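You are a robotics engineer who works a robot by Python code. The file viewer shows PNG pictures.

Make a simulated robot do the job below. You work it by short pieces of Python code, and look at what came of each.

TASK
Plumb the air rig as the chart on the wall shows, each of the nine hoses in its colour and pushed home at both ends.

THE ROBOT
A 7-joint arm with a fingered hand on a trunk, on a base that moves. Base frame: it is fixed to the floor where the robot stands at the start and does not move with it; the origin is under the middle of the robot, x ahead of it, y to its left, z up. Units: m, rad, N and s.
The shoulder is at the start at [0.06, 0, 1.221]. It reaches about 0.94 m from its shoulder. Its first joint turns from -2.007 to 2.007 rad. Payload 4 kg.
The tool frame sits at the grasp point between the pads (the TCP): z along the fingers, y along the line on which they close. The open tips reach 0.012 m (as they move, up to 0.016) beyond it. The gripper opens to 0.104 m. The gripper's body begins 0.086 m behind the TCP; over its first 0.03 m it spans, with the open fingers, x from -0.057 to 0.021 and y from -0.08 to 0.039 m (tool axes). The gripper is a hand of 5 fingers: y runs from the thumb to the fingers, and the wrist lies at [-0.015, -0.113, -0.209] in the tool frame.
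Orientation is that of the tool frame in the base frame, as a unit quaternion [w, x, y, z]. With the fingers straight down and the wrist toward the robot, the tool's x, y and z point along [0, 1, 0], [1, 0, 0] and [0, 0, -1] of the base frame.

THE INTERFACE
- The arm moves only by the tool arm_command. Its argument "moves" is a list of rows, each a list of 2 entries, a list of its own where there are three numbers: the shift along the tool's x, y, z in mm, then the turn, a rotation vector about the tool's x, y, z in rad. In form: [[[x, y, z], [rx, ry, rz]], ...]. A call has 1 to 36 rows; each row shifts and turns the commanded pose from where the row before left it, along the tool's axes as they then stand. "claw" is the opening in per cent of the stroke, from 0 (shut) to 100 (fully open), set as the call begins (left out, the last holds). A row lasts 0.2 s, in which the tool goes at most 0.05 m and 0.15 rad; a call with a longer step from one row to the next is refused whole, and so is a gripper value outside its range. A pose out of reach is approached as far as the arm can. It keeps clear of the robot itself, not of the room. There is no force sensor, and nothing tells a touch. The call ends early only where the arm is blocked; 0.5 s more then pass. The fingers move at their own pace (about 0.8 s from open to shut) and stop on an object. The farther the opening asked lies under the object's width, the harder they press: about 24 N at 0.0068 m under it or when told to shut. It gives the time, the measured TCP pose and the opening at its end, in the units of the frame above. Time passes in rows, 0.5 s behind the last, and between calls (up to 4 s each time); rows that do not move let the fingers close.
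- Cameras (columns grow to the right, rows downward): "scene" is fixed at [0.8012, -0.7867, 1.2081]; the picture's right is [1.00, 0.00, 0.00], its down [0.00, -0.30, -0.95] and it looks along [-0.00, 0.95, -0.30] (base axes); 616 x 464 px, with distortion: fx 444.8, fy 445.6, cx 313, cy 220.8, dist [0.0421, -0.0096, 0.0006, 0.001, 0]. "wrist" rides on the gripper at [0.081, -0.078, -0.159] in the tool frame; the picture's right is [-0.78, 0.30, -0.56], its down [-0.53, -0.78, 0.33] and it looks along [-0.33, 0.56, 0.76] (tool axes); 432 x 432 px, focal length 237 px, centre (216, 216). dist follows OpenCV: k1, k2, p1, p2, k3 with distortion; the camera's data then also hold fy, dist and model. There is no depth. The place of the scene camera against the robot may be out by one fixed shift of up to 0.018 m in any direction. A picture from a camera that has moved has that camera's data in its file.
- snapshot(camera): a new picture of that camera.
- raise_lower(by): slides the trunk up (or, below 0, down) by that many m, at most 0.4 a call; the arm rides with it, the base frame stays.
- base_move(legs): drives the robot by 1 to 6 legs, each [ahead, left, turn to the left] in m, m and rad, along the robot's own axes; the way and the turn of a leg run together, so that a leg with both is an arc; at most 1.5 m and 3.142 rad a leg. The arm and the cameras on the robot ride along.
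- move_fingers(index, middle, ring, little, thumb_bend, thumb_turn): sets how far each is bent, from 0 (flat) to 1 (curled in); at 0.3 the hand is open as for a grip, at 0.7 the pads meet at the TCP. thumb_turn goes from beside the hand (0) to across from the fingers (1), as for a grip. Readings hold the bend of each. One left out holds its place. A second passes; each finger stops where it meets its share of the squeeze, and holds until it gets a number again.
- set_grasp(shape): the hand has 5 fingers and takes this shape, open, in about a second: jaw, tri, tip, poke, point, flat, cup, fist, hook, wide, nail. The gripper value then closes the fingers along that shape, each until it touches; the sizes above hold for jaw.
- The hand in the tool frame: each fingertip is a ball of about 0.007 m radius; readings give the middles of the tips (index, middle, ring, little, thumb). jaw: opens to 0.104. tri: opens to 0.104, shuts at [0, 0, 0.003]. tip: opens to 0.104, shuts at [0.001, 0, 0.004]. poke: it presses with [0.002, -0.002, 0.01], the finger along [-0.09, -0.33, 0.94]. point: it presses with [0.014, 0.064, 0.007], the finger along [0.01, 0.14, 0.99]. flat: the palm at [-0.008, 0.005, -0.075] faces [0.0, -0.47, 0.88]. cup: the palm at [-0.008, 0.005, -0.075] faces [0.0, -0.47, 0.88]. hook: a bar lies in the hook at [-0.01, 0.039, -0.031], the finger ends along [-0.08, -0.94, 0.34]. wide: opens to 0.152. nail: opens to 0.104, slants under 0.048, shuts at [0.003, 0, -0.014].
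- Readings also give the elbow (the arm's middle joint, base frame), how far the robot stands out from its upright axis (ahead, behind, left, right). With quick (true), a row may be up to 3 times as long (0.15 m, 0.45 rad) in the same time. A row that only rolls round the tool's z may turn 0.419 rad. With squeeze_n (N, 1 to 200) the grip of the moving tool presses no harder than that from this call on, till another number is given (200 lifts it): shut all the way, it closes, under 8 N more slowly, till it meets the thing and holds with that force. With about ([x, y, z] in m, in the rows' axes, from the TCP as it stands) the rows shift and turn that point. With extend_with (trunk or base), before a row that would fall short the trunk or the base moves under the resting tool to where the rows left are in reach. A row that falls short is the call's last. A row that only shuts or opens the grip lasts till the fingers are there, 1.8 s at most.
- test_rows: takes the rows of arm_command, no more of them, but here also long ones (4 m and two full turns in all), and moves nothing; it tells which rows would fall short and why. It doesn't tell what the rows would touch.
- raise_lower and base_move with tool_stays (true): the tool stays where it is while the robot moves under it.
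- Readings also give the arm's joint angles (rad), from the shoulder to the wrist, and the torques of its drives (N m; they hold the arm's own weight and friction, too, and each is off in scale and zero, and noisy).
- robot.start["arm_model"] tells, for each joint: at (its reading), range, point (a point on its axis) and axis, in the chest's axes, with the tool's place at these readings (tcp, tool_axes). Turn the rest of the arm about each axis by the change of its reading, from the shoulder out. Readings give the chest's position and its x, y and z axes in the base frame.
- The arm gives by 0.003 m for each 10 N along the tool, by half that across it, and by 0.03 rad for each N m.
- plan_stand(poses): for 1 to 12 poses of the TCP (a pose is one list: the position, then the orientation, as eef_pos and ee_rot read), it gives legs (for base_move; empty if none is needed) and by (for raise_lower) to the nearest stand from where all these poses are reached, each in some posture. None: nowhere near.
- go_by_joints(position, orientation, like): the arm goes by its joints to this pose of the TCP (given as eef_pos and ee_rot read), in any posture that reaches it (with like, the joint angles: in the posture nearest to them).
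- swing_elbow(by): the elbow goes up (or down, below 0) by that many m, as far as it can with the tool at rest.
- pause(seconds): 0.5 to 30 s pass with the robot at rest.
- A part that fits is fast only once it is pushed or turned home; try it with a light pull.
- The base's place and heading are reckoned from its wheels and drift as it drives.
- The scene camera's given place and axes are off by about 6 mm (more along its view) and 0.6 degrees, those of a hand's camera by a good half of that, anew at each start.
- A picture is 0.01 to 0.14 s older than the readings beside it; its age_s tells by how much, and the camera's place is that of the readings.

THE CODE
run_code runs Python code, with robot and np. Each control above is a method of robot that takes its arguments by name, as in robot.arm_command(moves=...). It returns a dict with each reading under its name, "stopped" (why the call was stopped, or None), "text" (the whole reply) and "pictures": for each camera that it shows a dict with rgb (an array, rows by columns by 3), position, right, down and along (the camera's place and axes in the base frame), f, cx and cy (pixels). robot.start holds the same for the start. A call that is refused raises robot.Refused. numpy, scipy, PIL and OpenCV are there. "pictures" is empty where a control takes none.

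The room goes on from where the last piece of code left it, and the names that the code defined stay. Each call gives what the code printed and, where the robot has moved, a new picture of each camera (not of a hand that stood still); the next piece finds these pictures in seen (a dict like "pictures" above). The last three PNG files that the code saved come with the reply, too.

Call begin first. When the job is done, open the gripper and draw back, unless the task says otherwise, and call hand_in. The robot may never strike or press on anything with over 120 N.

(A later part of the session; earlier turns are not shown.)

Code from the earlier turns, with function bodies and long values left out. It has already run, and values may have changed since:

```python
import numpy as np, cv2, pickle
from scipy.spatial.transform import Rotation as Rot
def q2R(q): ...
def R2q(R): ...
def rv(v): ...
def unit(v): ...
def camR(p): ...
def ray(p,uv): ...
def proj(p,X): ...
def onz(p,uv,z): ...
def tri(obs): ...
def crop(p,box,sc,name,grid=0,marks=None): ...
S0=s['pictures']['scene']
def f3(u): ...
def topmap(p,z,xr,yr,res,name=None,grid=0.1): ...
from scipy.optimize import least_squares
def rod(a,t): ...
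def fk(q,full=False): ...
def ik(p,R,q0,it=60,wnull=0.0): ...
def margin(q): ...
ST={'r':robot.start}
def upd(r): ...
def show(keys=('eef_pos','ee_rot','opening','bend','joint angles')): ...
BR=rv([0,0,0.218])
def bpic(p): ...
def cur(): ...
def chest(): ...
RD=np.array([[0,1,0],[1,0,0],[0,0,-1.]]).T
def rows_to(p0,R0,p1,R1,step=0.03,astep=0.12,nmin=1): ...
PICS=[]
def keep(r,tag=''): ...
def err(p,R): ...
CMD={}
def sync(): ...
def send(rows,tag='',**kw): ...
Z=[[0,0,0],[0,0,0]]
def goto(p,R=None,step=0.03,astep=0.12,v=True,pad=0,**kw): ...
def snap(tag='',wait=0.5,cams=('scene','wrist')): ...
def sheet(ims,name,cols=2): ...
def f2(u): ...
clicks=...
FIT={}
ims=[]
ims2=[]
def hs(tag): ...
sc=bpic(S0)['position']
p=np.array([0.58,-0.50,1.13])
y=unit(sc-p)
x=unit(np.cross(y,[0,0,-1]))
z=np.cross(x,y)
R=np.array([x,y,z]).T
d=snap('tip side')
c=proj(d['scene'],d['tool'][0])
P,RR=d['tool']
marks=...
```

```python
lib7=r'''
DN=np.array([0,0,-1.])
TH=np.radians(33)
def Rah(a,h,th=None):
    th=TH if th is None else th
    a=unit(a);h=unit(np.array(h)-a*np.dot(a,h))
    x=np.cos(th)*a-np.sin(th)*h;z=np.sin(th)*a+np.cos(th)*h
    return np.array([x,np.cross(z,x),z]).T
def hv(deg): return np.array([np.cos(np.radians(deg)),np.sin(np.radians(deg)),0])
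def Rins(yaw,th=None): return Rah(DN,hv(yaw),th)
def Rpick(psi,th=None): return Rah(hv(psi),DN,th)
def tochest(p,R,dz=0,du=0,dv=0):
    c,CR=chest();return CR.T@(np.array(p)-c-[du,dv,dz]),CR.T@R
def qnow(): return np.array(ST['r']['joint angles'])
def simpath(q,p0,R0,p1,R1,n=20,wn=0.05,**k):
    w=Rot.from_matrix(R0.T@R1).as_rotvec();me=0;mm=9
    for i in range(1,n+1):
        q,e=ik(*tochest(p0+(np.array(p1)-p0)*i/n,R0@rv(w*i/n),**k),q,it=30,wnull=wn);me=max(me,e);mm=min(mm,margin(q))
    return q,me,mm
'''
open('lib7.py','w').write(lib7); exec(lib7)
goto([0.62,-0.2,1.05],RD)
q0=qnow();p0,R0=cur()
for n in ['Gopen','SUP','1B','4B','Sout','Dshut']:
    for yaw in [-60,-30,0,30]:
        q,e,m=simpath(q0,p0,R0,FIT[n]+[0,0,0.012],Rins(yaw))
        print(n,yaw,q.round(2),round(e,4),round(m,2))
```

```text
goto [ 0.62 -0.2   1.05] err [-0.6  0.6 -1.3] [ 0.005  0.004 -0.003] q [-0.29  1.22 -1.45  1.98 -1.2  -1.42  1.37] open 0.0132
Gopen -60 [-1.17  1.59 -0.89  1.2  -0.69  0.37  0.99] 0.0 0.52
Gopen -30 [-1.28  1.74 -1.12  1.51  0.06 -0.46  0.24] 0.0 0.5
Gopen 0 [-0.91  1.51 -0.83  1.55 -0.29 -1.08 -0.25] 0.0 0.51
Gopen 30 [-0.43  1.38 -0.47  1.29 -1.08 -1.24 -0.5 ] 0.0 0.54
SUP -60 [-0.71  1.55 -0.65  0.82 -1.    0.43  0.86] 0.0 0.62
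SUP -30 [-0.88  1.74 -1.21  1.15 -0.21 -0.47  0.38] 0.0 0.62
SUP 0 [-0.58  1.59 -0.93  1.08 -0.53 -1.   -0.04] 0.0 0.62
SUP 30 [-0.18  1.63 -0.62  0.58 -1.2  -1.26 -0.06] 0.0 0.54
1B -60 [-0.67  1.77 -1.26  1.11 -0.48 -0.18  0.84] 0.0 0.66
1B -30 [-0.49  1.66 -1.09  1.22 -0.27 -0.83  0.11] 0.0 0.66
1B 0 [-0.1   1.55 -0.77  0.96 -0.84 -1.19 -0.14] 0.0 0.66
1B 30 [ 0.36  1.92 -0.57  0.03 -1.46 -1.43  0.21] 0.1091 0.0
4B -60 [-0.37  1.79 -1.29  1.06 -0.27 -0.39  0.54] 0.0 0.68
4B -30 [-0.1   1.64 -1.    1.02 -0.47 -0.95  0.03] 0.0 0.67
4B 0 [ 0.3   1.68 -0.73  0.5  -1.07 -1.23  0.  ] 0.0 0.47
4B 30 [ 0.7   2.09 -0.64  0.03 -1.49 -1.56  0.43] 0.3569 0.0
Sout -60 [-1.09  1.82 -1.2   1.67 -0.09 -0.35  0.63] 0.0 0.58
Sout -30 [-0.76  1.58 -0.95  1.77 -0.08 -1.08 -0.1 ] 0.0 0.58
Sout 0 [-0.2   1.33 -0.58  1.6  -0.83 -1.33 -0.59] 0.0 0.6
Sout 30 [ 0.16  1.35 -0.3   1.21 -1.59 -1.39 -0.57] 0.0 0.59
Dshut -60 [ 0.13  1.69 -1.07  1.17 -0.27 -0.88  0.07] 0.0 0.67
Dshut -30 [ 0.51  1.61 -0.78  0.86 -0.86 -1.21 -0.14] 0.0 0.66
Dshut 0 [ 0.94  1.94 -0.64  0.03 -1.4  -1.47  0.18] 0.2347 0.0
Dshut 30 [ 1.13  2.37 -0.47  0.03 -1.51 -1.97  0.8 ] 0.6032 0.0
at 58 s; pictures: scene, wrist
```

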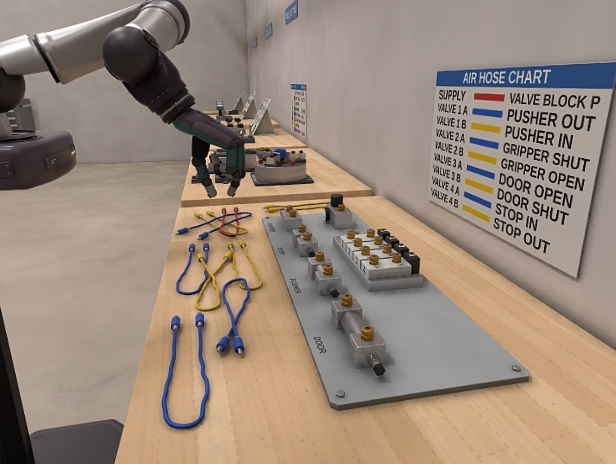

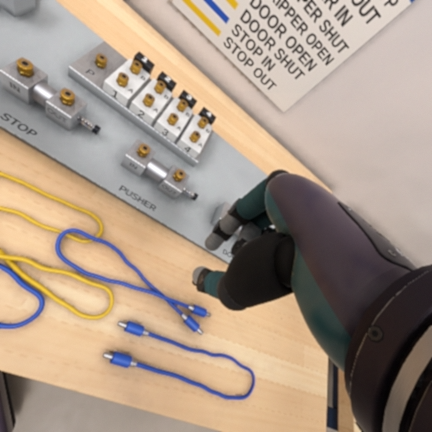

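```python
n0=len(PICS)
poses=[([0.80,-0.36,0.97],rv([0,0,-0.5])@RD),([0.82,-0.30,0.96],Rins(-45,0.9)),([0.82,-0.33,0.94],Rins(-30)),([0.84,-0.2,0.97],Rins(-10,0.9)),
([0.90,-0.15,0.95],Rins(-20)),([0.88,-0.2,0.98],rv([0,0,-0.4])@RD),([0.80,-0.15,0.98],rv([0,0,0.6])@RD),([0.88,-0.03,0.97],rv([0,0,0.4])@RD),
([0.90,-0.05,0.95],Rins(-60,0.8)),([0.90,0.0,0.95],Rins(0)),([0.80,0.05,0.95],Rins(15,0.8)),([0.82,0.05,0.97],Rins(-70,1.0)),
([0.85,0.15,0.98],RD),([0.80,0.2,0.97],rv([0,0,0.7])@RD),([0.82,0.22,0.96],Rins(0,0.8)),([0.86,0.2,0.97],Rins(-45,0.7)),([0.7,0.1,1.08],RD),([0.7,-0.2,1.1],rv([0,0,0.3])@RD)]
ims=[]
for p,R in poses:
    goto(p,R);d=snap('cal');e=err(CMD['p'],CMD['R']);print('   ',e[0].round(1),e[1].round(3))
    ims.append(crop(d['wrist'],(0,0,432,432),1,None))
sheet(ims,'a.png',5)
```

```text
goto [ 0.8  -0.36  0.97] err [-0.4 -1.1 -1.2] [0.004 0.002 0.005] q [ 0.09  1.5  -1.33  1.12 -1.24 -0.93  2.24] open 0.0132
    [-0.5  0.5 -1.1] [0.004 0.002 0.005]
goto [ 0.82 -0.3   0.96] err [-1.3  0.9  0.1] [-0.002  0.001  0.002] q [-0.02  1.61 -1.4   1.32 -0.66 -1.33  0.61] open 0.0132
    [-1.4  1.  -0.1] [-0.002  0.001  0.002]
goto [ 0.82 -0.33  0.94] err [-1.7  0.2 -1.4] [0.001 0.006 0.001] q [ 0.12  1.72 -1.34  1.24 -0.37 -1.48  0.12] open 0.0132
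    [-1.6  0.2 -1.7] [0.001 0.006 0.001]
goto [ 0.84 -0.2   0.97] err [-0.9 -2.1  0.3] [ 0.003 -0.001 -0.004] q [ 0.01  1.62 -1.44  1.15 -0.72 -1.71  0.35] open 0.0132
    [-1.6 -0.5 -0.6] [ 0.003 -0.001 -0.004]
goto [ 0.9  -0.15  0.95] err [-1.   2.9 -0.2] [ 0.005 -0.001  0.004] q [-0.21  1.66 -1.28  1.31 -0.4  -1.38  0.13] open 0.0132
    [-0.8  3.2 -0.4] [ 0.003 -0.001  0.003]
goto [ 0.88 -0.2   0.98] err [-0.1  2.9 -1.1] [-0.     0.004 -0.001] q [-0.17  1.34 -1.13  1.14 -1.57 -0.73  2.44] open 0.0132
    [-0.   2.8 -1.1] [-0.     0.004  0.002]
goto [ 0.8  -0.15  0.98] err [-0.9 -0.1  1.3] [ 0.004 -0.001 -0.005] q [-0.02  1.21 -0.92  1.28 -1.46 -1.23  1.27] open 0.0132
    [-1.  -0.3  1.2] [ 0.007 -0.    -0.005]
goto [ 0.88 -0.03  0.97] err [-1.9  3.3  0.4] [-0.002  0.001 -0.   ] q [-0.27  1.26 -0.93  1.2  -1.42 -0.95  1.66] open 0.0132
    [-1.8  3.6  0.6] [-0. -0. -0.]
goto [ 0.9  -0.05  0.95] err [-0.3  0.6 -1.1] [-0.002  0.004  0.001] q [-0.6   1.47 -1.12  1.42 -0.7  -0.5   0.8 ] open 0.0132
    [-0.5  0.3 -1.2] [-0.002  0.004  0.001]
goto [0.9  0.   0.95] err [-2.4  2.1 -0.4] [0.005 0.002 0.001] q [-0.39  1.7  -1.31  1.31 -0.39 -1.56  0.08] open 0.0132
    [-2.4  2.  -0.5] [0.005 0.005 0.001]
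goto [0.8  0.05 0.95] err [-0.6  2.1 -2.3] [ 0.005  0.003 -0.003] q [-0.5   1.69 -1.37  1.5  -0.63 -1.87  0.07] open 0.0132
    [-0.5  2.1 -2.2] [ 0.004  0.003 -0.001]
goto [0.82 0.05 0.97] err [-0.   1.6 -0.7] [-0.     0.002  0.   ] q [-0.89  1.32 -1.13  1.65 -1.09 -0.42  1.4 ] open 0.0132
    [-0.1  1.5 -0.6] [-0.     0.002  0.   ]
goto [0.85 0.15 0.98] err [-0.4 -1.1 -0.2] [0.001 0.006 0.002] q [-0.77  1.2  -0.99  1.41 -1.61 -0.56  2.4 ] open 0.0132
    [-0.3 -1.1 -0.3] [0.001 0.006 0.003]
goto [0.8  0.2  0.97] err [-0.9  1.  -0.7] [-0.001  0.003 -0.001] q [-0.69  1.1  -0.82  1.48 -1.41 -0.83  1.51] open 0.0132
    [-0.9  1.  -0.6] [ 0.002  0.003 -0.001]
goto [0.82 0.22 0.96] err [-0.5  0.6 -1.7] [-0.003  0.006 -0.001] q [-0.75  1.22 -0.86  1.61 -0.85 -1.09  0.05] open 0.0132
    [-0.9  1.2 -1.6] [-0.003  0.006 -0.001]
goto [0.86 0.2  0.97] err [-0.   0.7  1.1] [ 0.002  0.001 -0.002] q [-1.    1.3  -0.92  1.52 -0.24 -0.26  0.17] open 0.0132
    [-0.   0.8  1.1] [-0.    -0.001 -0.001]
goto [0.7  0.1  1.08] err [1.4 0.4 1.9] [ 0.002  0.001 -0.007] q [-0.3   0.4  -0.18  1.98 -0.18  0.14  0.33] open 0.0132
    [1.4 0.3 1.5] [-0.001  0.002 -0.005]
goto [ 0.7 -0.2  1.1] err [-0.7  0.  -1.5] [ 0.001  0.004 -0.011] q [ 1.27  0.78  0.94  1.63 -0.2   0.56 -0.78] open 0.0132
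    [-0.3  0.  -1.5] [ 0.003  0.006 -0.011]
at 108 s; pictures: scene, wrist
```

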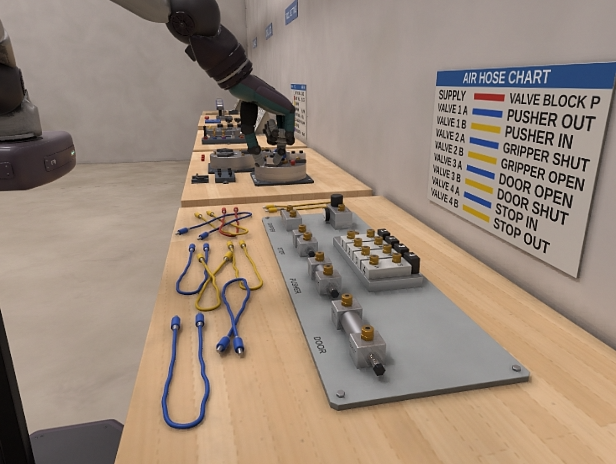

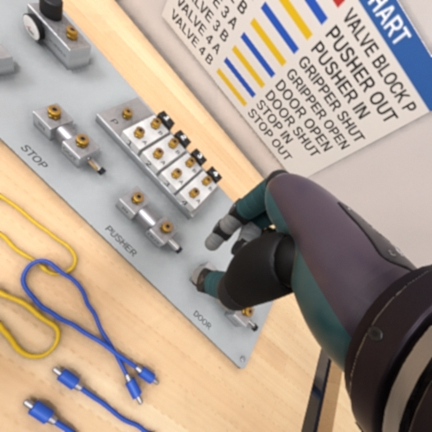

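```python
lib8=r'''
from scipy import ndimage as ndi
NAMES=['Gopen','Gshut','SUP','Sin','Sout','P','1A','1B','2A','2B','3A','3B','4A','4B','Pin','Pout','Dopen','Dshut']
def samp(im,uv):
    uv=np.asarray(uv,np.float32);sh=uv.shape[:-1];uv=uv.reshape(-1,1,2) if uv.ndim!=3 else uv
    o=cv2.remap(im.astype(np.float32),uv[...,0],uv[...,1],cv2.INTER_CUBIC,borderMode=cv2.BORDER_REPLICATE)
    return o.reshape(sh+im.shape[2:])
def findhole(p,X,search=0.007):
    # rectify the fitting's top plane and match a dark disc in a brass ring
    u=proj(p,X)
    if not(6<u[0]<p['rgb'].shape[1]-6 and 6<u[1]<p['rgb'].shape[0]-6) or np.dot(X-p['position'],p['along'])<0.03: return None
    res=0.0003;n=int((search+0.008)/res);g=np.arange(-n,n+1)*res
    A,B=np.meshgrid(g,g,indexing='ij')
    uv=proj(p,np.stack([A.ravel(),B.ravel(),0*A.ravel()],1)+X).reshape(A.shape+(2,))
    I=samp(p['rgb'],uv);Rc=I[...,0]
    m=int(0.0075/res);r=np.hypot(*np.meshgrid(np.arange(-m,m+1),np.arange(-m,m+1)))*res
    T=(1/(1+np.exp(-(r-0.0033)/0.0005))).astype(np.float32);M=(r<0.007).astype(np.float32)
    T0=(T-T[M>0].mean())*M;T0/=np.linalg.norm(T0)
    C=cv2.matchTemplate(Rc,T0,cv2.TM_CCORR)
    i,j=np.unravel_index(C.argmax(),C.shape)
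    if min(i,j)==0 or max(i,j)==C.shape[0]-1: return None
    di=0.5*(C[i-1,j]-C[i+1,j])/(C[i-1,j]-2*C[i,j]+C[i+1,j]);dj=0.5*(C[i,j-1]-C[i,j+1])/(C[i,j-1]-2*C[i,j]+C[i,j+1])
    pa=I[i:i+2*m+1,j:j+2*m+1];w=pa[...,0][M>0];ncc=C[i,j]/np.linalg.norm(w-w.mean())
    ring=pa[(r>0.0055)&(r<0.0075)].mean(0);brass=(ring[0]-ring[2])/ring[0]
    Y=X+np.array([g[0]+(i+di+m)*res,g[0]+(j+dj+m)*res,0])
    return proj(p,Y),ncc,brass
'''
open('lib8.py','w').write(lib8); exec(lib8)
for n in ['Gopen','Gshut','Dshut']: FIT[n]=onz(PICS[0 if n[0]=='G' else 4]['wrist'],f2(clicks[0 if n[0]=='G' else 4][n]),0.876)
OBS=[];ims=[]
for i,d in enumerate(PICS):
    if d['tag'] not in('cal','survey'): continue
    mk=[]
    for n in NAMES:
        h=findhole(d['wrist'],FIT[n])
        if h and h[1]>0.75 and h[2]>0.4: OBS.append((i,n,h[0]));mk.append(tuple(h[0]))
    if d['tag']=='cal': ims.append(crop(d['wrist'],(0,0,432,432),1,None,marks=mk))
print(len(OBS),{n:sum(o[1]==n for o in OBS) for n in NAMES})
sheet(ims[:16],'a.png',4)
```

```text
130 {'Gopen': 6, 'Gshut': 7, 'SUP': 7, 'Sin': 13, 'Sout': 12, 'P': 11, '1A': 5, '1B': 9, '2A': 5, '2B': 7, '3A': 4, '3B': 5, '4A': 4, '4B': 5, 'Pin': 10, 'Pout': 8, 'Dopen': 7, 'Dshut': 5}
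at 108 s; pictures: a.png
```

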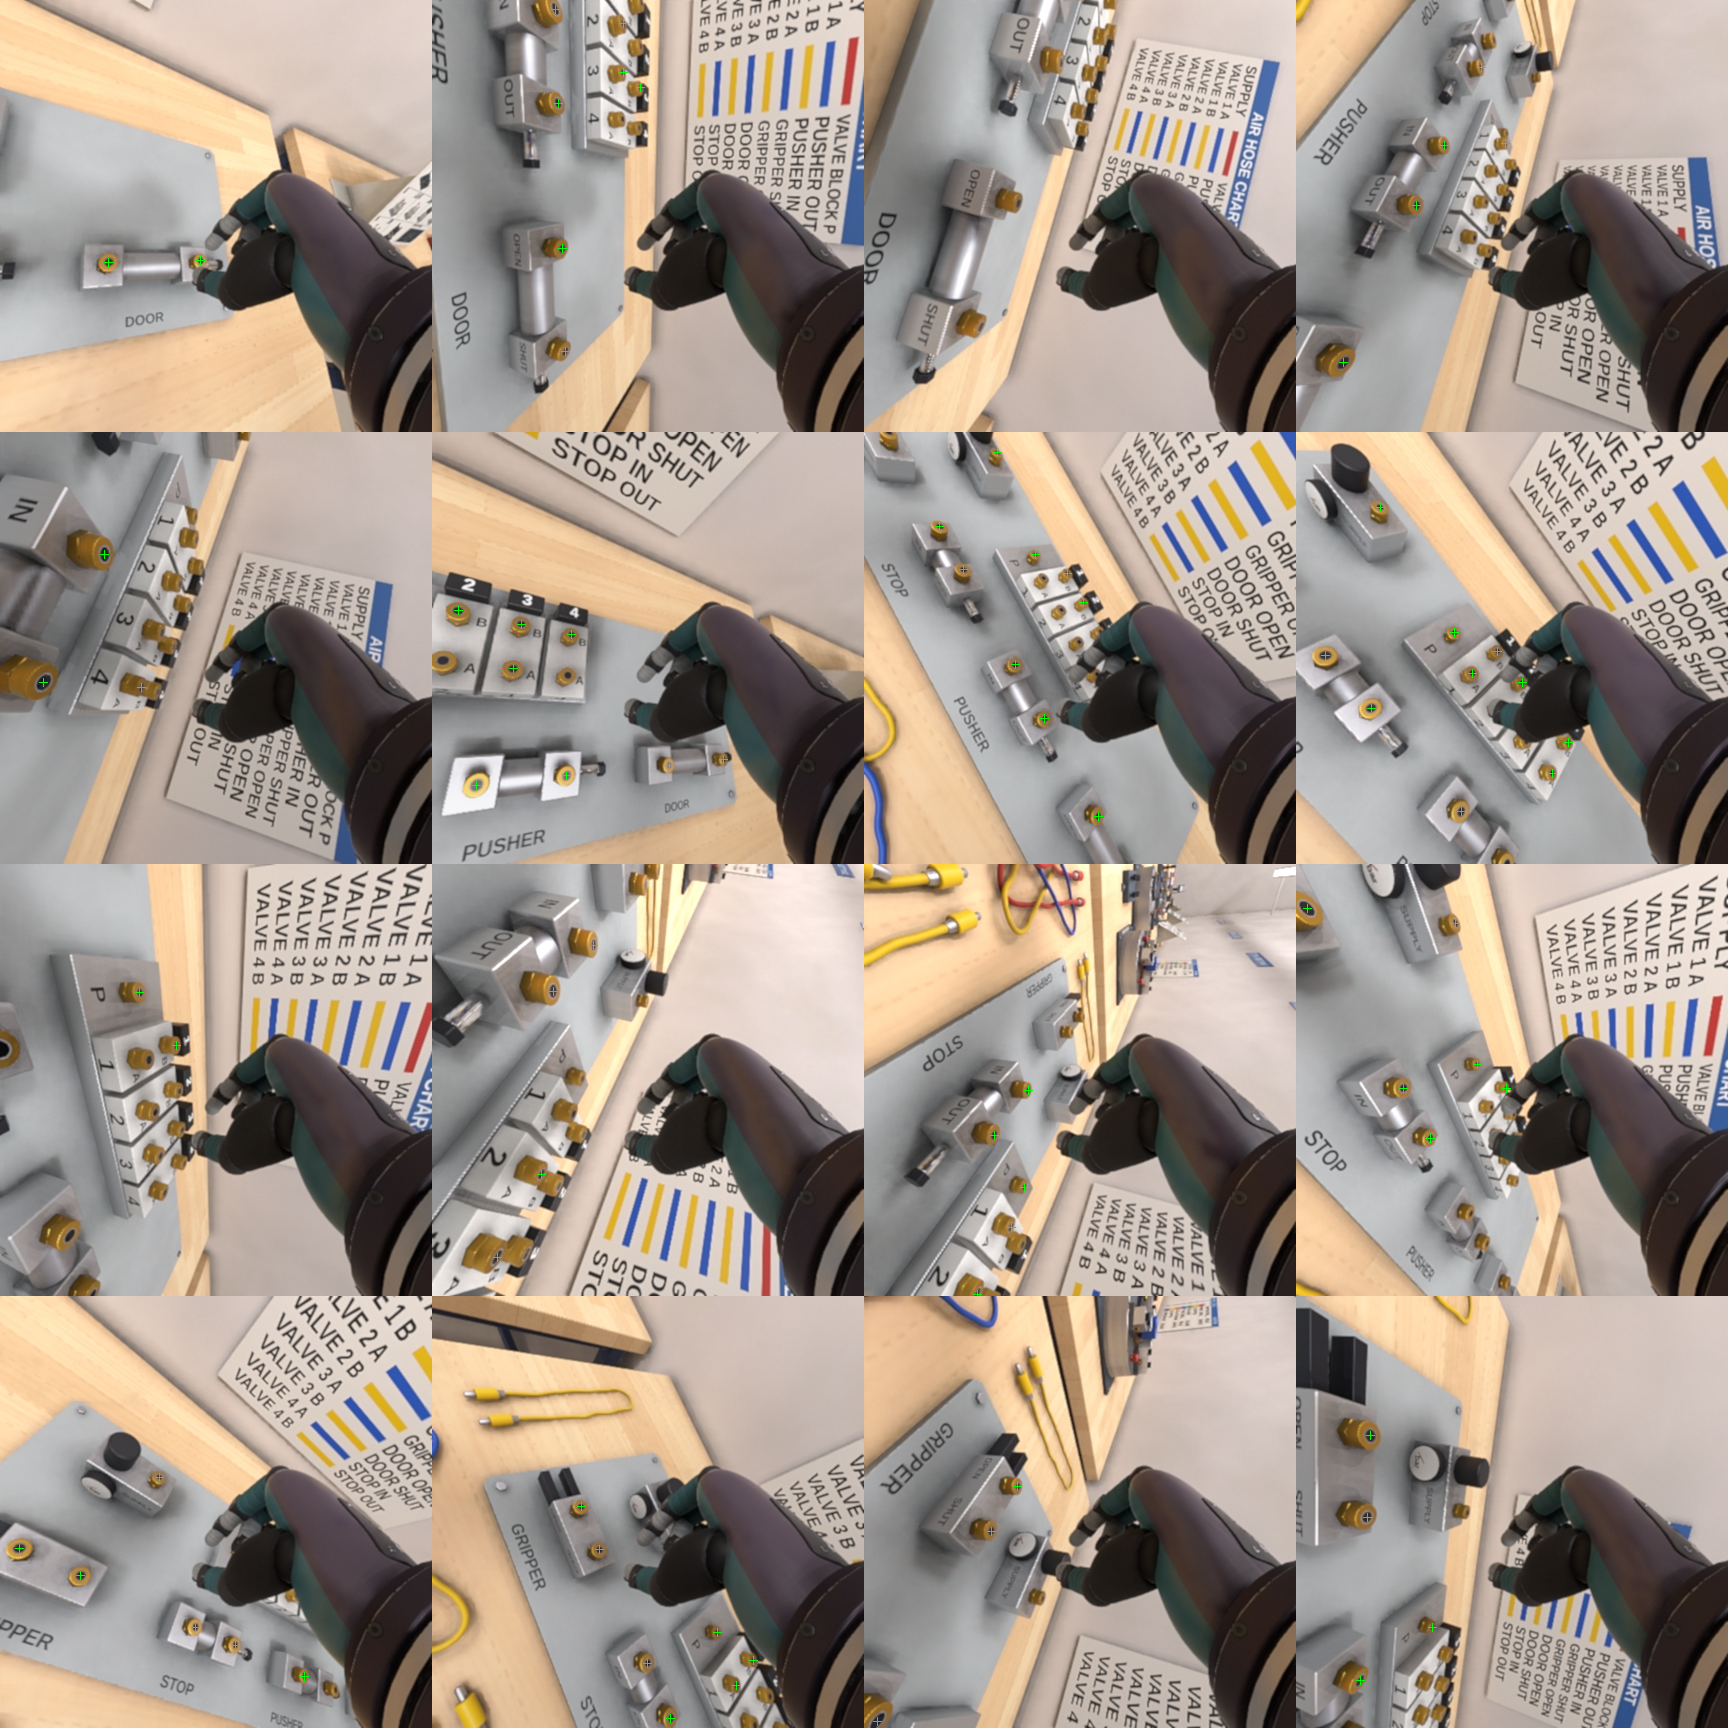

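```python
def corr(p,x):
    q=dict(p);R=camR(p);q['position']=p['position']+R@x[3:6];R=R@rv(x[:3])
    q['right'],q['down'],q['along']=R.T;return q
def pin(R,t,X,f=237.1,c=216.):
    Y=(X-t)@R;return f*Y[...,:2]/Y[...,2:]+c
def BA(OBS,sp=0.0007,sr=0.002):
    views=sorted({o[0] for o in OBS});vi={v:k for k,v in enumerate(views)}
    ov=np.array([vi[o[0]] for o in OBS]);on=np.array([NAMES.index(o[1]) for o in OBS]);ou=np.array([o[2] for o in OBS])
    R0=np.array([camR(PICS[v]['wrist']) for v in views]);t0=np.array([PICS[v]['wrist']['position'] for v in views]);tc=np.array([PICS[v]['tool'][0] for v in views])
    def un(x): return x[:6],x[6:60].reshape(-1,3),x[60:].reshape(-1,6)
    def res(x,raw=False):
        h,X,N=un(x);Rn=Rot.from_rotvec(N[:,:3]).as_matrix()
        R=Rn@R0@rv(h[:3]);t=tc+np.einsum('nij,nj->ni',Rn,t0+R0@h[3:]-tc)+N[:,3:]
        Y=np.einsum('ni,nij->nj',X[on]-t[ov],R[ov]);e=237.1*Y[:,:2]/Y[:,2:]+216-ou
        if raw: return e
        e=e/0.25;n=np.linalg.norm(e,axis=1,keepdims=True)+1e-9;e=e*np.sqrt(4*np.log1p(n**2/4))/n
        return np.r_[e.ravel(),(N[:,:3]/sr).ravel(),(N[:,3:]/sp).ravel()]
    x0=np.r_[np.zeros(6),np.array([FIT[n] for n in NAMES]).ravel(),np.zeros(6*len(views))]
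    s_=least_squares(res,x0,x_scale=0.001)
    return un(s_.x),res(s_.x,True),views
for it in range(2):
    (HE,X,N),e,views=BA(OBS)
    for k,n in enumerate(NAMES): FIT[n]=X[k]
    print('HE',HE,'med px',np.median(np.linalg.norm(e,axis=1)),'n>1',(np.linalg.norm(e,axis=1)>1).sum(),len(e))
    if it==0:
        OBS=[]
        for k,i in enumerate(views):
            p=corr(PICS[i]['wrist'],HE)
            for n in NAMES:
                h=findhole(p,FIT[n],0.004)
                if h and h[1]>0.7 and h[2]>0.3 and abs(unit(FIT[n]-p['position'])[2])>0.4: OBS.append((i,n,h[0]))
for n in NAMES: print(n,FIT[n])
for k,i in enumerate(views): print(i,sum(o[0]==i for o in OBS),(N[k]*1000).round(1),(err:=err) and ((PICS[i]['tool'][0]-PICS[i]['cmd'][0])*1000).round(1))
```

```text
HE [-0.0061  0.003   0.0012  0.0038  0.0008 -0.004 ] med px 0.07677622845039292 n>1 0 130
HE [-0.0063  0.0025  0.0014  0.004   0.0008 -0.004 ] med px 0.10100226048871894 n>1 0 163
Gopen [0.8067 0.2747 0.8836]
Gshut [0.8071 0.2207 0.8836]
SUP [0.9424 0.2077 0.8958]
Sin [0.8079 0.0877 0.8839]
Sout [0.8083 0.0278 0.8839]
P [0.9331 0.0458 0.87  ]
1A [ 0.9055 -0.0062  0.8924]
1B [ 0.9532 -0.006   0.8921]
2A [ 0.9058 -0.0582  0.8925]
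2B [ 0.9536 -0.0579  0.892 ]
3A [ 0.9062 -0.1103  0.8925]
3B [ 0.9541 -0.1098  0.892 ]
4A [ 0.9065 -0.1621  0.8926]
4B [ 0.9544 -0.1617  0.892 ]
Pin [ 0.8091 -0.101   0.8843]
Pout [ 0.8096 -0.1729  0.8843]
Dopen [ 0.8105 -0.2998  0.8842]
Dshut [ 0.8112 -0.4038  0.884 ]
0 4 [ 0.4  0.8  0.  -0.2  0.7 -0.1] [-3.2  2.4  0.1]
1 7 [-0.3 -1.   0.1  0.6 -0.4  0.6] [-1.4 -0.2 -3.2]
2 12 [-0.5 -0.2  0.4 -0.9 -1.2 -0.1] [-1.6 -0.3  1.4]
3 9 [ 0.5 -0.1 -0.7  0.5 -0.3  0.6] [ 0.   1.4 -0.2]
4 4 [-0.6  0.6 -0.8  0.  -0.3 -0.2] [-0.9  1.   0.7]
12 2 [-0.1 -0.4 -0.1  0.5  0.3  0.4] [-0.5  0.5 -1.1]
13 9 [-0.4 -0.7 -0.5 -0.8  0.1 -0.1] [-1.4  1.  -0.1]
15 12 [ 0.6 -1.  -1.7 -0.2  0.9 -0.2] [-1.6 -0.5 -0.6]
16 2 [-0.3  0.   0.4 -0.1 -0.3 -0. ] [-0.8  3.2 -0.4]
17 10 [-0.3  0.9  0.1 -0.   0.6 -0.2] [-0.   2.8 -1.1]
18 12 [ 0.9 -0.   2.1 -0.2  0.3  0.5] [-1.  -0.3  1.2]
19 10 [ 0.8  0.2 -0.3 -0.1  0.9  0. ] [-1.8  3.6  0.6]
20 9 [-0.1 -0.2  0.2 -0.1  0.2 -0.3] [-0.5  0.3 -1.2]
21 2 [-0.1 -0.1 -0.2  0.4 -0.1  0.2] [-2.4  2.  -0.5]
22 4 [-0.3 -0.6  0.1 -0.1 -0.1  0.6] [-0.5  2.1 -2.2]
23 11 [-1.  -0.5  0.6 -0.2 -0.   0.6] [-0.1  1.5 -0.6]
24 7 [ 0.2  0.5 -0.1 -0.8  0.1  0.4] [-0.3 -1.1 -0.3]
25 8 [ 2.3  0.9 -0.3  0.2 -0.  -1.3] [-0.9  1.  -0.6]
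26 3 [-0.4 -0.2  0.5  0.2 -0.1 -0.5] [-0.9  1.2 -1.6]
27 4 [-0.3  0.2  0.5  0.3 -0.2  0.1] [-0.   0.8  1.1]
28 7 [ 0.7 -0.8  0.   1.1  0.1 -0.2] [1.4 0.3 1.5]
29 15 [-0.3  1.  -0.7 -0.1 -1.2 -0.7] [-0.3  0.  -1.5]
at 108 s; pictures: none, as the robot has not moved
```

```python
lib9=r'''
def corr(p,x):
    q=dict(p);R=camR(p);q['position']=p['position']+R@x[3:6];R=R@rv(x[:3])
    q['right'],q['down'],q['along']=R.T;return q
def shiftcam(p,tc,x):
    q=dict(p);Rn=rv(x[:3]);q['position']=tc+Rn@(p['position']-tc)+x[3:]
    q['right'],q['down'],q['along']=(Rn@camR(p)).T;return q
def locate(d,minel=0.35,skip=()):
    p=corr(d['wrist'],HE);tc=d['tool'][0];o=[]
    for n in NAMES:
        if n in skip: continue
        h=findhole(p,FIT[n],0.004)
        if h and h[1]>0.7 and h[2]>0.3 and abs(unit(FIT[n]-p['position'])[2])>minel: o.append((FIT[n],h[0]))
    if not o: return np.zeros(6),0,p
    X=np.array([a for a,b in o]);U=np.array([b for a,b in o])
    f=lambda x:np.r_[((proj(shiftcam(p,tc,x),X)-U)/0.15).ravel(),x[:3]/0.001,x[3:]/0.0007]
    x=least_squares(f,np.zeros(6),x_scale=0.001,loss='soft_l1',f_scale=2).x
    return x,len(o),shiftcam(p,tc,x)
def fkb(r):
    P,R=fk(np.array(r['joint angles']));c=BR.T@np.array(r['chest position']);CR=BR.T@np.array(r['chest axes']).T
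    return c+CR@P,CR@R
'''
open('lib9.py','w').write(lib9); exec(lib9)
pickle.dump((HE,FIT),open('cal.pkl','wb'))
p0=np.array([0.90,-0.10,0.94]);R=Rins(-30,1.0)
goto(p0,R)
seq=[(0,0,0),(0,0,0)]+[(0.5*k,0,0) for k in (1,2,3,4,3,2,1,0)]+[(0,0.5*k,0) for k in (1,2,3,4,3,2,1,0)]+[(0,0,-2),(0,0,-4),(0,0,-6),(0,0,0)]
for s_ in seq:
    goto(p0+np.array(s_)/1000,R,v=False);e0=(cur()[0]-p0)*1000
    d=snap('step',cams=('wrist',));x,n,_=locate(d)
    print(s_,'end',e0.round(1),'read',((d['tool'][0]-p0)*1000).round(1),'vis',((d['tool'][0]+x[3:]-p0)*1000).round(1),n,'fk',((fkb(d['r'])[0]-p0)*1000).round(1),np.round(d['r']['joint angles'],3))
```

```text
goto [ 0.9  -0.1   0.94] err [-2.2  0.8 -2.4] [ 0.002  0.006 -0.008] q [ 0.81  1.38  0.95  1.22 -0.64  0.3  -1.41] open 0.0132
(0, 0, 0) end [-2.5  0.3 -1.8] read [-2.6  0.3 -1.6] vis [-3.3 -1.  -2.2] 12 fk [-2.8 -1.7 -1.2] [ 0.805  1.379  0.953  1.21  -0.641  0.297 -1.412]
(0, 0, 0) end [-2.7  0.2 -1.6] read [-2.7  0.2 -1.6] vis [-3.4 -1.1 -2.2] 12 fk [-2.8 -1.7 -1.2] [ 0.805  1.379  0.953  1.21  -0.641  0.297 -1.412]
(0.5, 0, 0) end [-1.   0.2 -2.9] read [-1.   0.4 -2.9] vis [-1.1  1.2 -2.8] 12 fk [-1.8 -3.1 -1.4] [ 0.805  1.382  0.955  1.204 -0.641  0.3   -1.414]
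(1.0, 0, 0) end [-1.   0.4 -3. ] read [-1.   0.4 -2.9] vis [-1.1  1.2 -2.8] 12 fk [-1.8 -3.1 -1.4] [ 0.805  1.382  0.955  1.204 -0.641  0.3   -1.414]
(1.5, 0, 0) end [ 0.  -1.2 -0.8] read [-0.1 -1.2 -1. ] vis [-0.7 -0.4 -1.2] 12 fk [-1.  -4.1 -0.1] [ 0.805  1.382  0.958  1.199 -0.641  0.307 -1.417]
(2.0, 0, 0) end [ 0.8 -0.2 -1.7] read [ 0.9 -0.1 -1.7] vis [-0.   0.2 -2.1] 12 fk [-0.4 -2.3 -0.9] [ 0.801  1.384  0.958  1.196 -0.641  0.309 -1.417]
(1.5, 0, 0) end [ 1.  -0.6 -0.7] read [ 0.8 -0.7 -0.7] vis [ 0.7 -1.  -0.6] 12 fk [-0.8 -2.7 -0.1] [ 0.803  1.382  0.958  1.199 -0.641  0.307 -1.415]
(1.0, 0, 0) end [-0.5 -0.6  0.2] read [-0.6 -0.6  0.4] vis [-1.1 -0.8  0.2] 12 fk [-1.2 -4.   0.2] [ 0.805  1.381  0.958  1.199 -0.639  0.309 -1.415]
(0.5, 0, 0) end [-0.6 -0.6  0.3] read [-0.6 -0.6  0.3] vis [-1.1 -0.8  0.1] 12 fk [-1.2 -4.   0.2] [ 0.805  1.381  0.958  1.199 -0.639  0.309 -1.415]
(0.0, 0, 0) end [-1.5  0.5 -0.1] read [-1.4  0.4  0.1] vis [-1.8  0.3  1.3] 12 fk [-1.6 -3.3  1.2] [ 0.805  1.377  0.956  1.204 -0.639  0.305 -1.412]
(0, 0.5, 0) end [-1.4  0.4 -0. ] read [-0.4  0.5  1.8] vis [-1.1  0.1  1.8] 12 fk [-1.2 -1.9  1.3] [ 0.803  1.377  0.956  1.204 -0.639  0.304 -1.41 ]
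(0, 1.0, 0) end [-0.4  0.5  1.9] read [-0.4  0.5  1.8] vis [-1.1  0.1  1.8] 12 fk [-1.1 -2.   1.4] [ 0.803  1.377  0.956  1.204 -0.639  0.304 -1.412]
(0, 1.5, 0) end [-1.   2.4  0.2] read [-1.   2.4  0.3] vis [-0.6  1.8  0.6] 12 fk [-2.   0.2 -0.1] [ 0.801  1.377  0.953  1.208 -0.639  0.3   -1.408]
(0, 2.0, 0) end [-1.5  1.   0.1] read [-1.1  1.1 -0. ] vis [-2.4  0.7 -0.4] 12 fk [-2.1 -0.5  1.2] [ 0.803  1.374  0.953  1.211 -0.639  0.298 -1.407]
(0, 1.5, 0) end [-1.1  1.1 -0. ] read [-1.1  1.1 -0. ] vis [-2.4  0.7 -0.4] 12 fk [-2.1 -0.5  1.2] [ 0.803  1.374  0.953  1.211 -0.639  0.298 -1.407]
(0, 1.0, 0) end [-1.1  1.1 -0. ] read [-1.1  1.1 -0. ] vis [-2.4  0.7 -0.4] 12 fk [-2.1 -0.5  1.2] [ 0.803  1.374  0.953  1.211 -0.639  0.298 -1.407]
(0, 0.5, 0) end [0.3 0.  0.5] read [ 0.2 -0.1  0.5] vis [-0.   0.3 -0.5] 12 fk [-1.9 -2.4  1. ] [ 0.805  1.377  0.956  1.206 -0.639  0.304 -1.412]
(0, 0.0, 0) end [-1.8  0.3  0.3] read [-1.7  0.2  0.3] vis [-1.3 -0.5  0.7] 12 fk [-1.7 -3.   0.2] [ 0.805  1.379  0.956  1.204 -0.639  0.304 -1.414]
(0, 0, -2) end [-1.1 -0.7 -2.7] read [-1.1 -0.7 -2.8] vis [-1.4 -0.6 -1.5] 12 fk [-1.8 -1.4 -2.2] [ 0.803  1.384  0.956  1.203 -0.641  0.302 -1.415]
(0, 0, -4) end [-0.2  0.1 -3. ] read [-0.2 -0.1 -3.5] vis [-0.6  0.  -4.2] 12 fk [-1.6 -2.4 -4.2] [ 0.803  1.389  0.956  1.199 -0.641  0.302 -1.419]
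(0, 0, -6) end [-0.1 -0.5 -6.4] read [-0.  -0.5 -6.5] vis [-0.3 -1.7 -5.8] 12 fk [-1.4 -3.  -5. ] [ 0.803  1.391  0.956  1.197 -0.642  0.302 -1.421]
(0, 0, 0) end [-2.4 -1.  -0.8] read [-2.2 -1.2 -0.6] vis [-2.7 -1.9 -0.1] 12 fk [-2.4 -2.8 -0.1] [ 0.806  1.379  0.956  1.206 -0.639  0.304 -1.415]
at 132 s; pictures: scene, wrist
```

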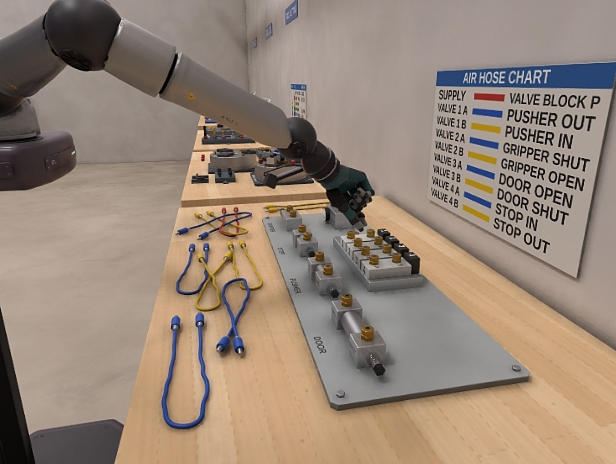

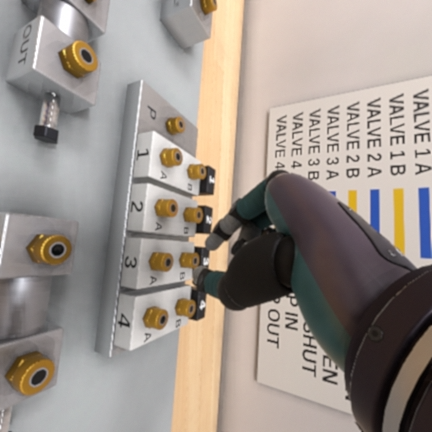

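```python
lib10=r'''
def gbj(p,R,like=None):
    k={} if like is None else {'like':[float(a) for a in like]}
    r=upd(robot.go_by_joints(position=(BR@np.array(p)).tolist(),orientation=R2q(BR@R),**k))
    CMD['p'],CMD['R']=np.array(p,float),R
    e=err(CMD['p'],R);print('gbj',np.array(p),'err',e[0].round(1),e[1].round(3),'q',np.round(r['joint angles'],2))
    if r.get('stopped') or np.linalg.norm(e[0])>8: sync()
def W(d): return corr(d['wrist'],HE)
'''
open('lib10.py','w').write(lib10); exec(lib10)
goto([0.75,-0.15,1.05],Rins(-30,1.0))
gbj([0.62,-0.2,1.08],RD,like=[-0.29,1.0,-0.9,1.98,-1.2,-1.0,1.37])
ims=[];HS=[]
for p in [[0.58,-0.42,0.96],[0.60,-0.22,0.96],[0.60,0.0,0.96],[0.60,0.22,0.96],[0.58,0.36,0.96],[0.74,0.40,0.97]]:
    goto(p,RD);d=snap('hoses');HS.append(len(PICS)-1);ims.append(crop(d['wrist'],(0,0,432,432),2,None,grid=50))
print(HS)
sheet(ims[:4],'a.png');sheet(ims[4:],'b.png')
```

```text
goto [ 0.75 -0.15  1.05] err [-2.7 -0.6  1.9] [ 0.003  0.001 -0.008] q [ 1.3   1.06  1.14  1.74 -0.58  0.33 -1.43] open 0.0132
gbj [ 0.62 -0.2   1.08] err [-0.2  0.2  0.7] [-0.002 -0.004  0.003] q [-0.19  0.75 -1.16  1.97 -1.54 -1.02  1.34]
goto [ 0.58 -0.42  0.96] err [ 2.8 -1.2  0.1] [ 0.003 -0.     0.003] q [ 0.51  1.22 -0.95  1.41 -1.39 -1.23  1.18] open 0.0132
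goto [ 0.6  -0.22  0.96] err [0.5 1.4 1.1] [0.    0.    0.003] q [ 0.04  0.99 -0.91  1.98 -1.21 -1.02  1.  ] open 0.0132
goto [0.6  0.   0.96] err [ 0.9  3.  -1.7] [0.    0.    0.003] q [-0.59  0.82 -0.82  2.32 -0.76 -0.7   0.97] open 0.0132
goto [0.6  0.22 0.96] err [-1.8 -1.9 -3.3] [-0.003 -0.003  0.002] q [-1.2   0.81 -0.72  2.17 -0.29 -0.21  1.08] open 0.0132
goto [0.58 0.36 0.96] err [ 0.5  0.5 -1.6] [-0.003 -0.005  0.002] q [-1.46  0.91 -0.72  1.9  -0.1   0.12  1.17] open 0.0132
goto [0.74 0.4  0.97] err [ 0.2  1.4 -0.1] [-0.003 -0.003  0.003] q [-0.99  1.02 -0.45  1.36 -0.23  0.36  1.02] open 0.0132
[52, 53, 54, 55, 56, 57]
at 156 s; pictures: scene, wrist, a.png, b.png
```

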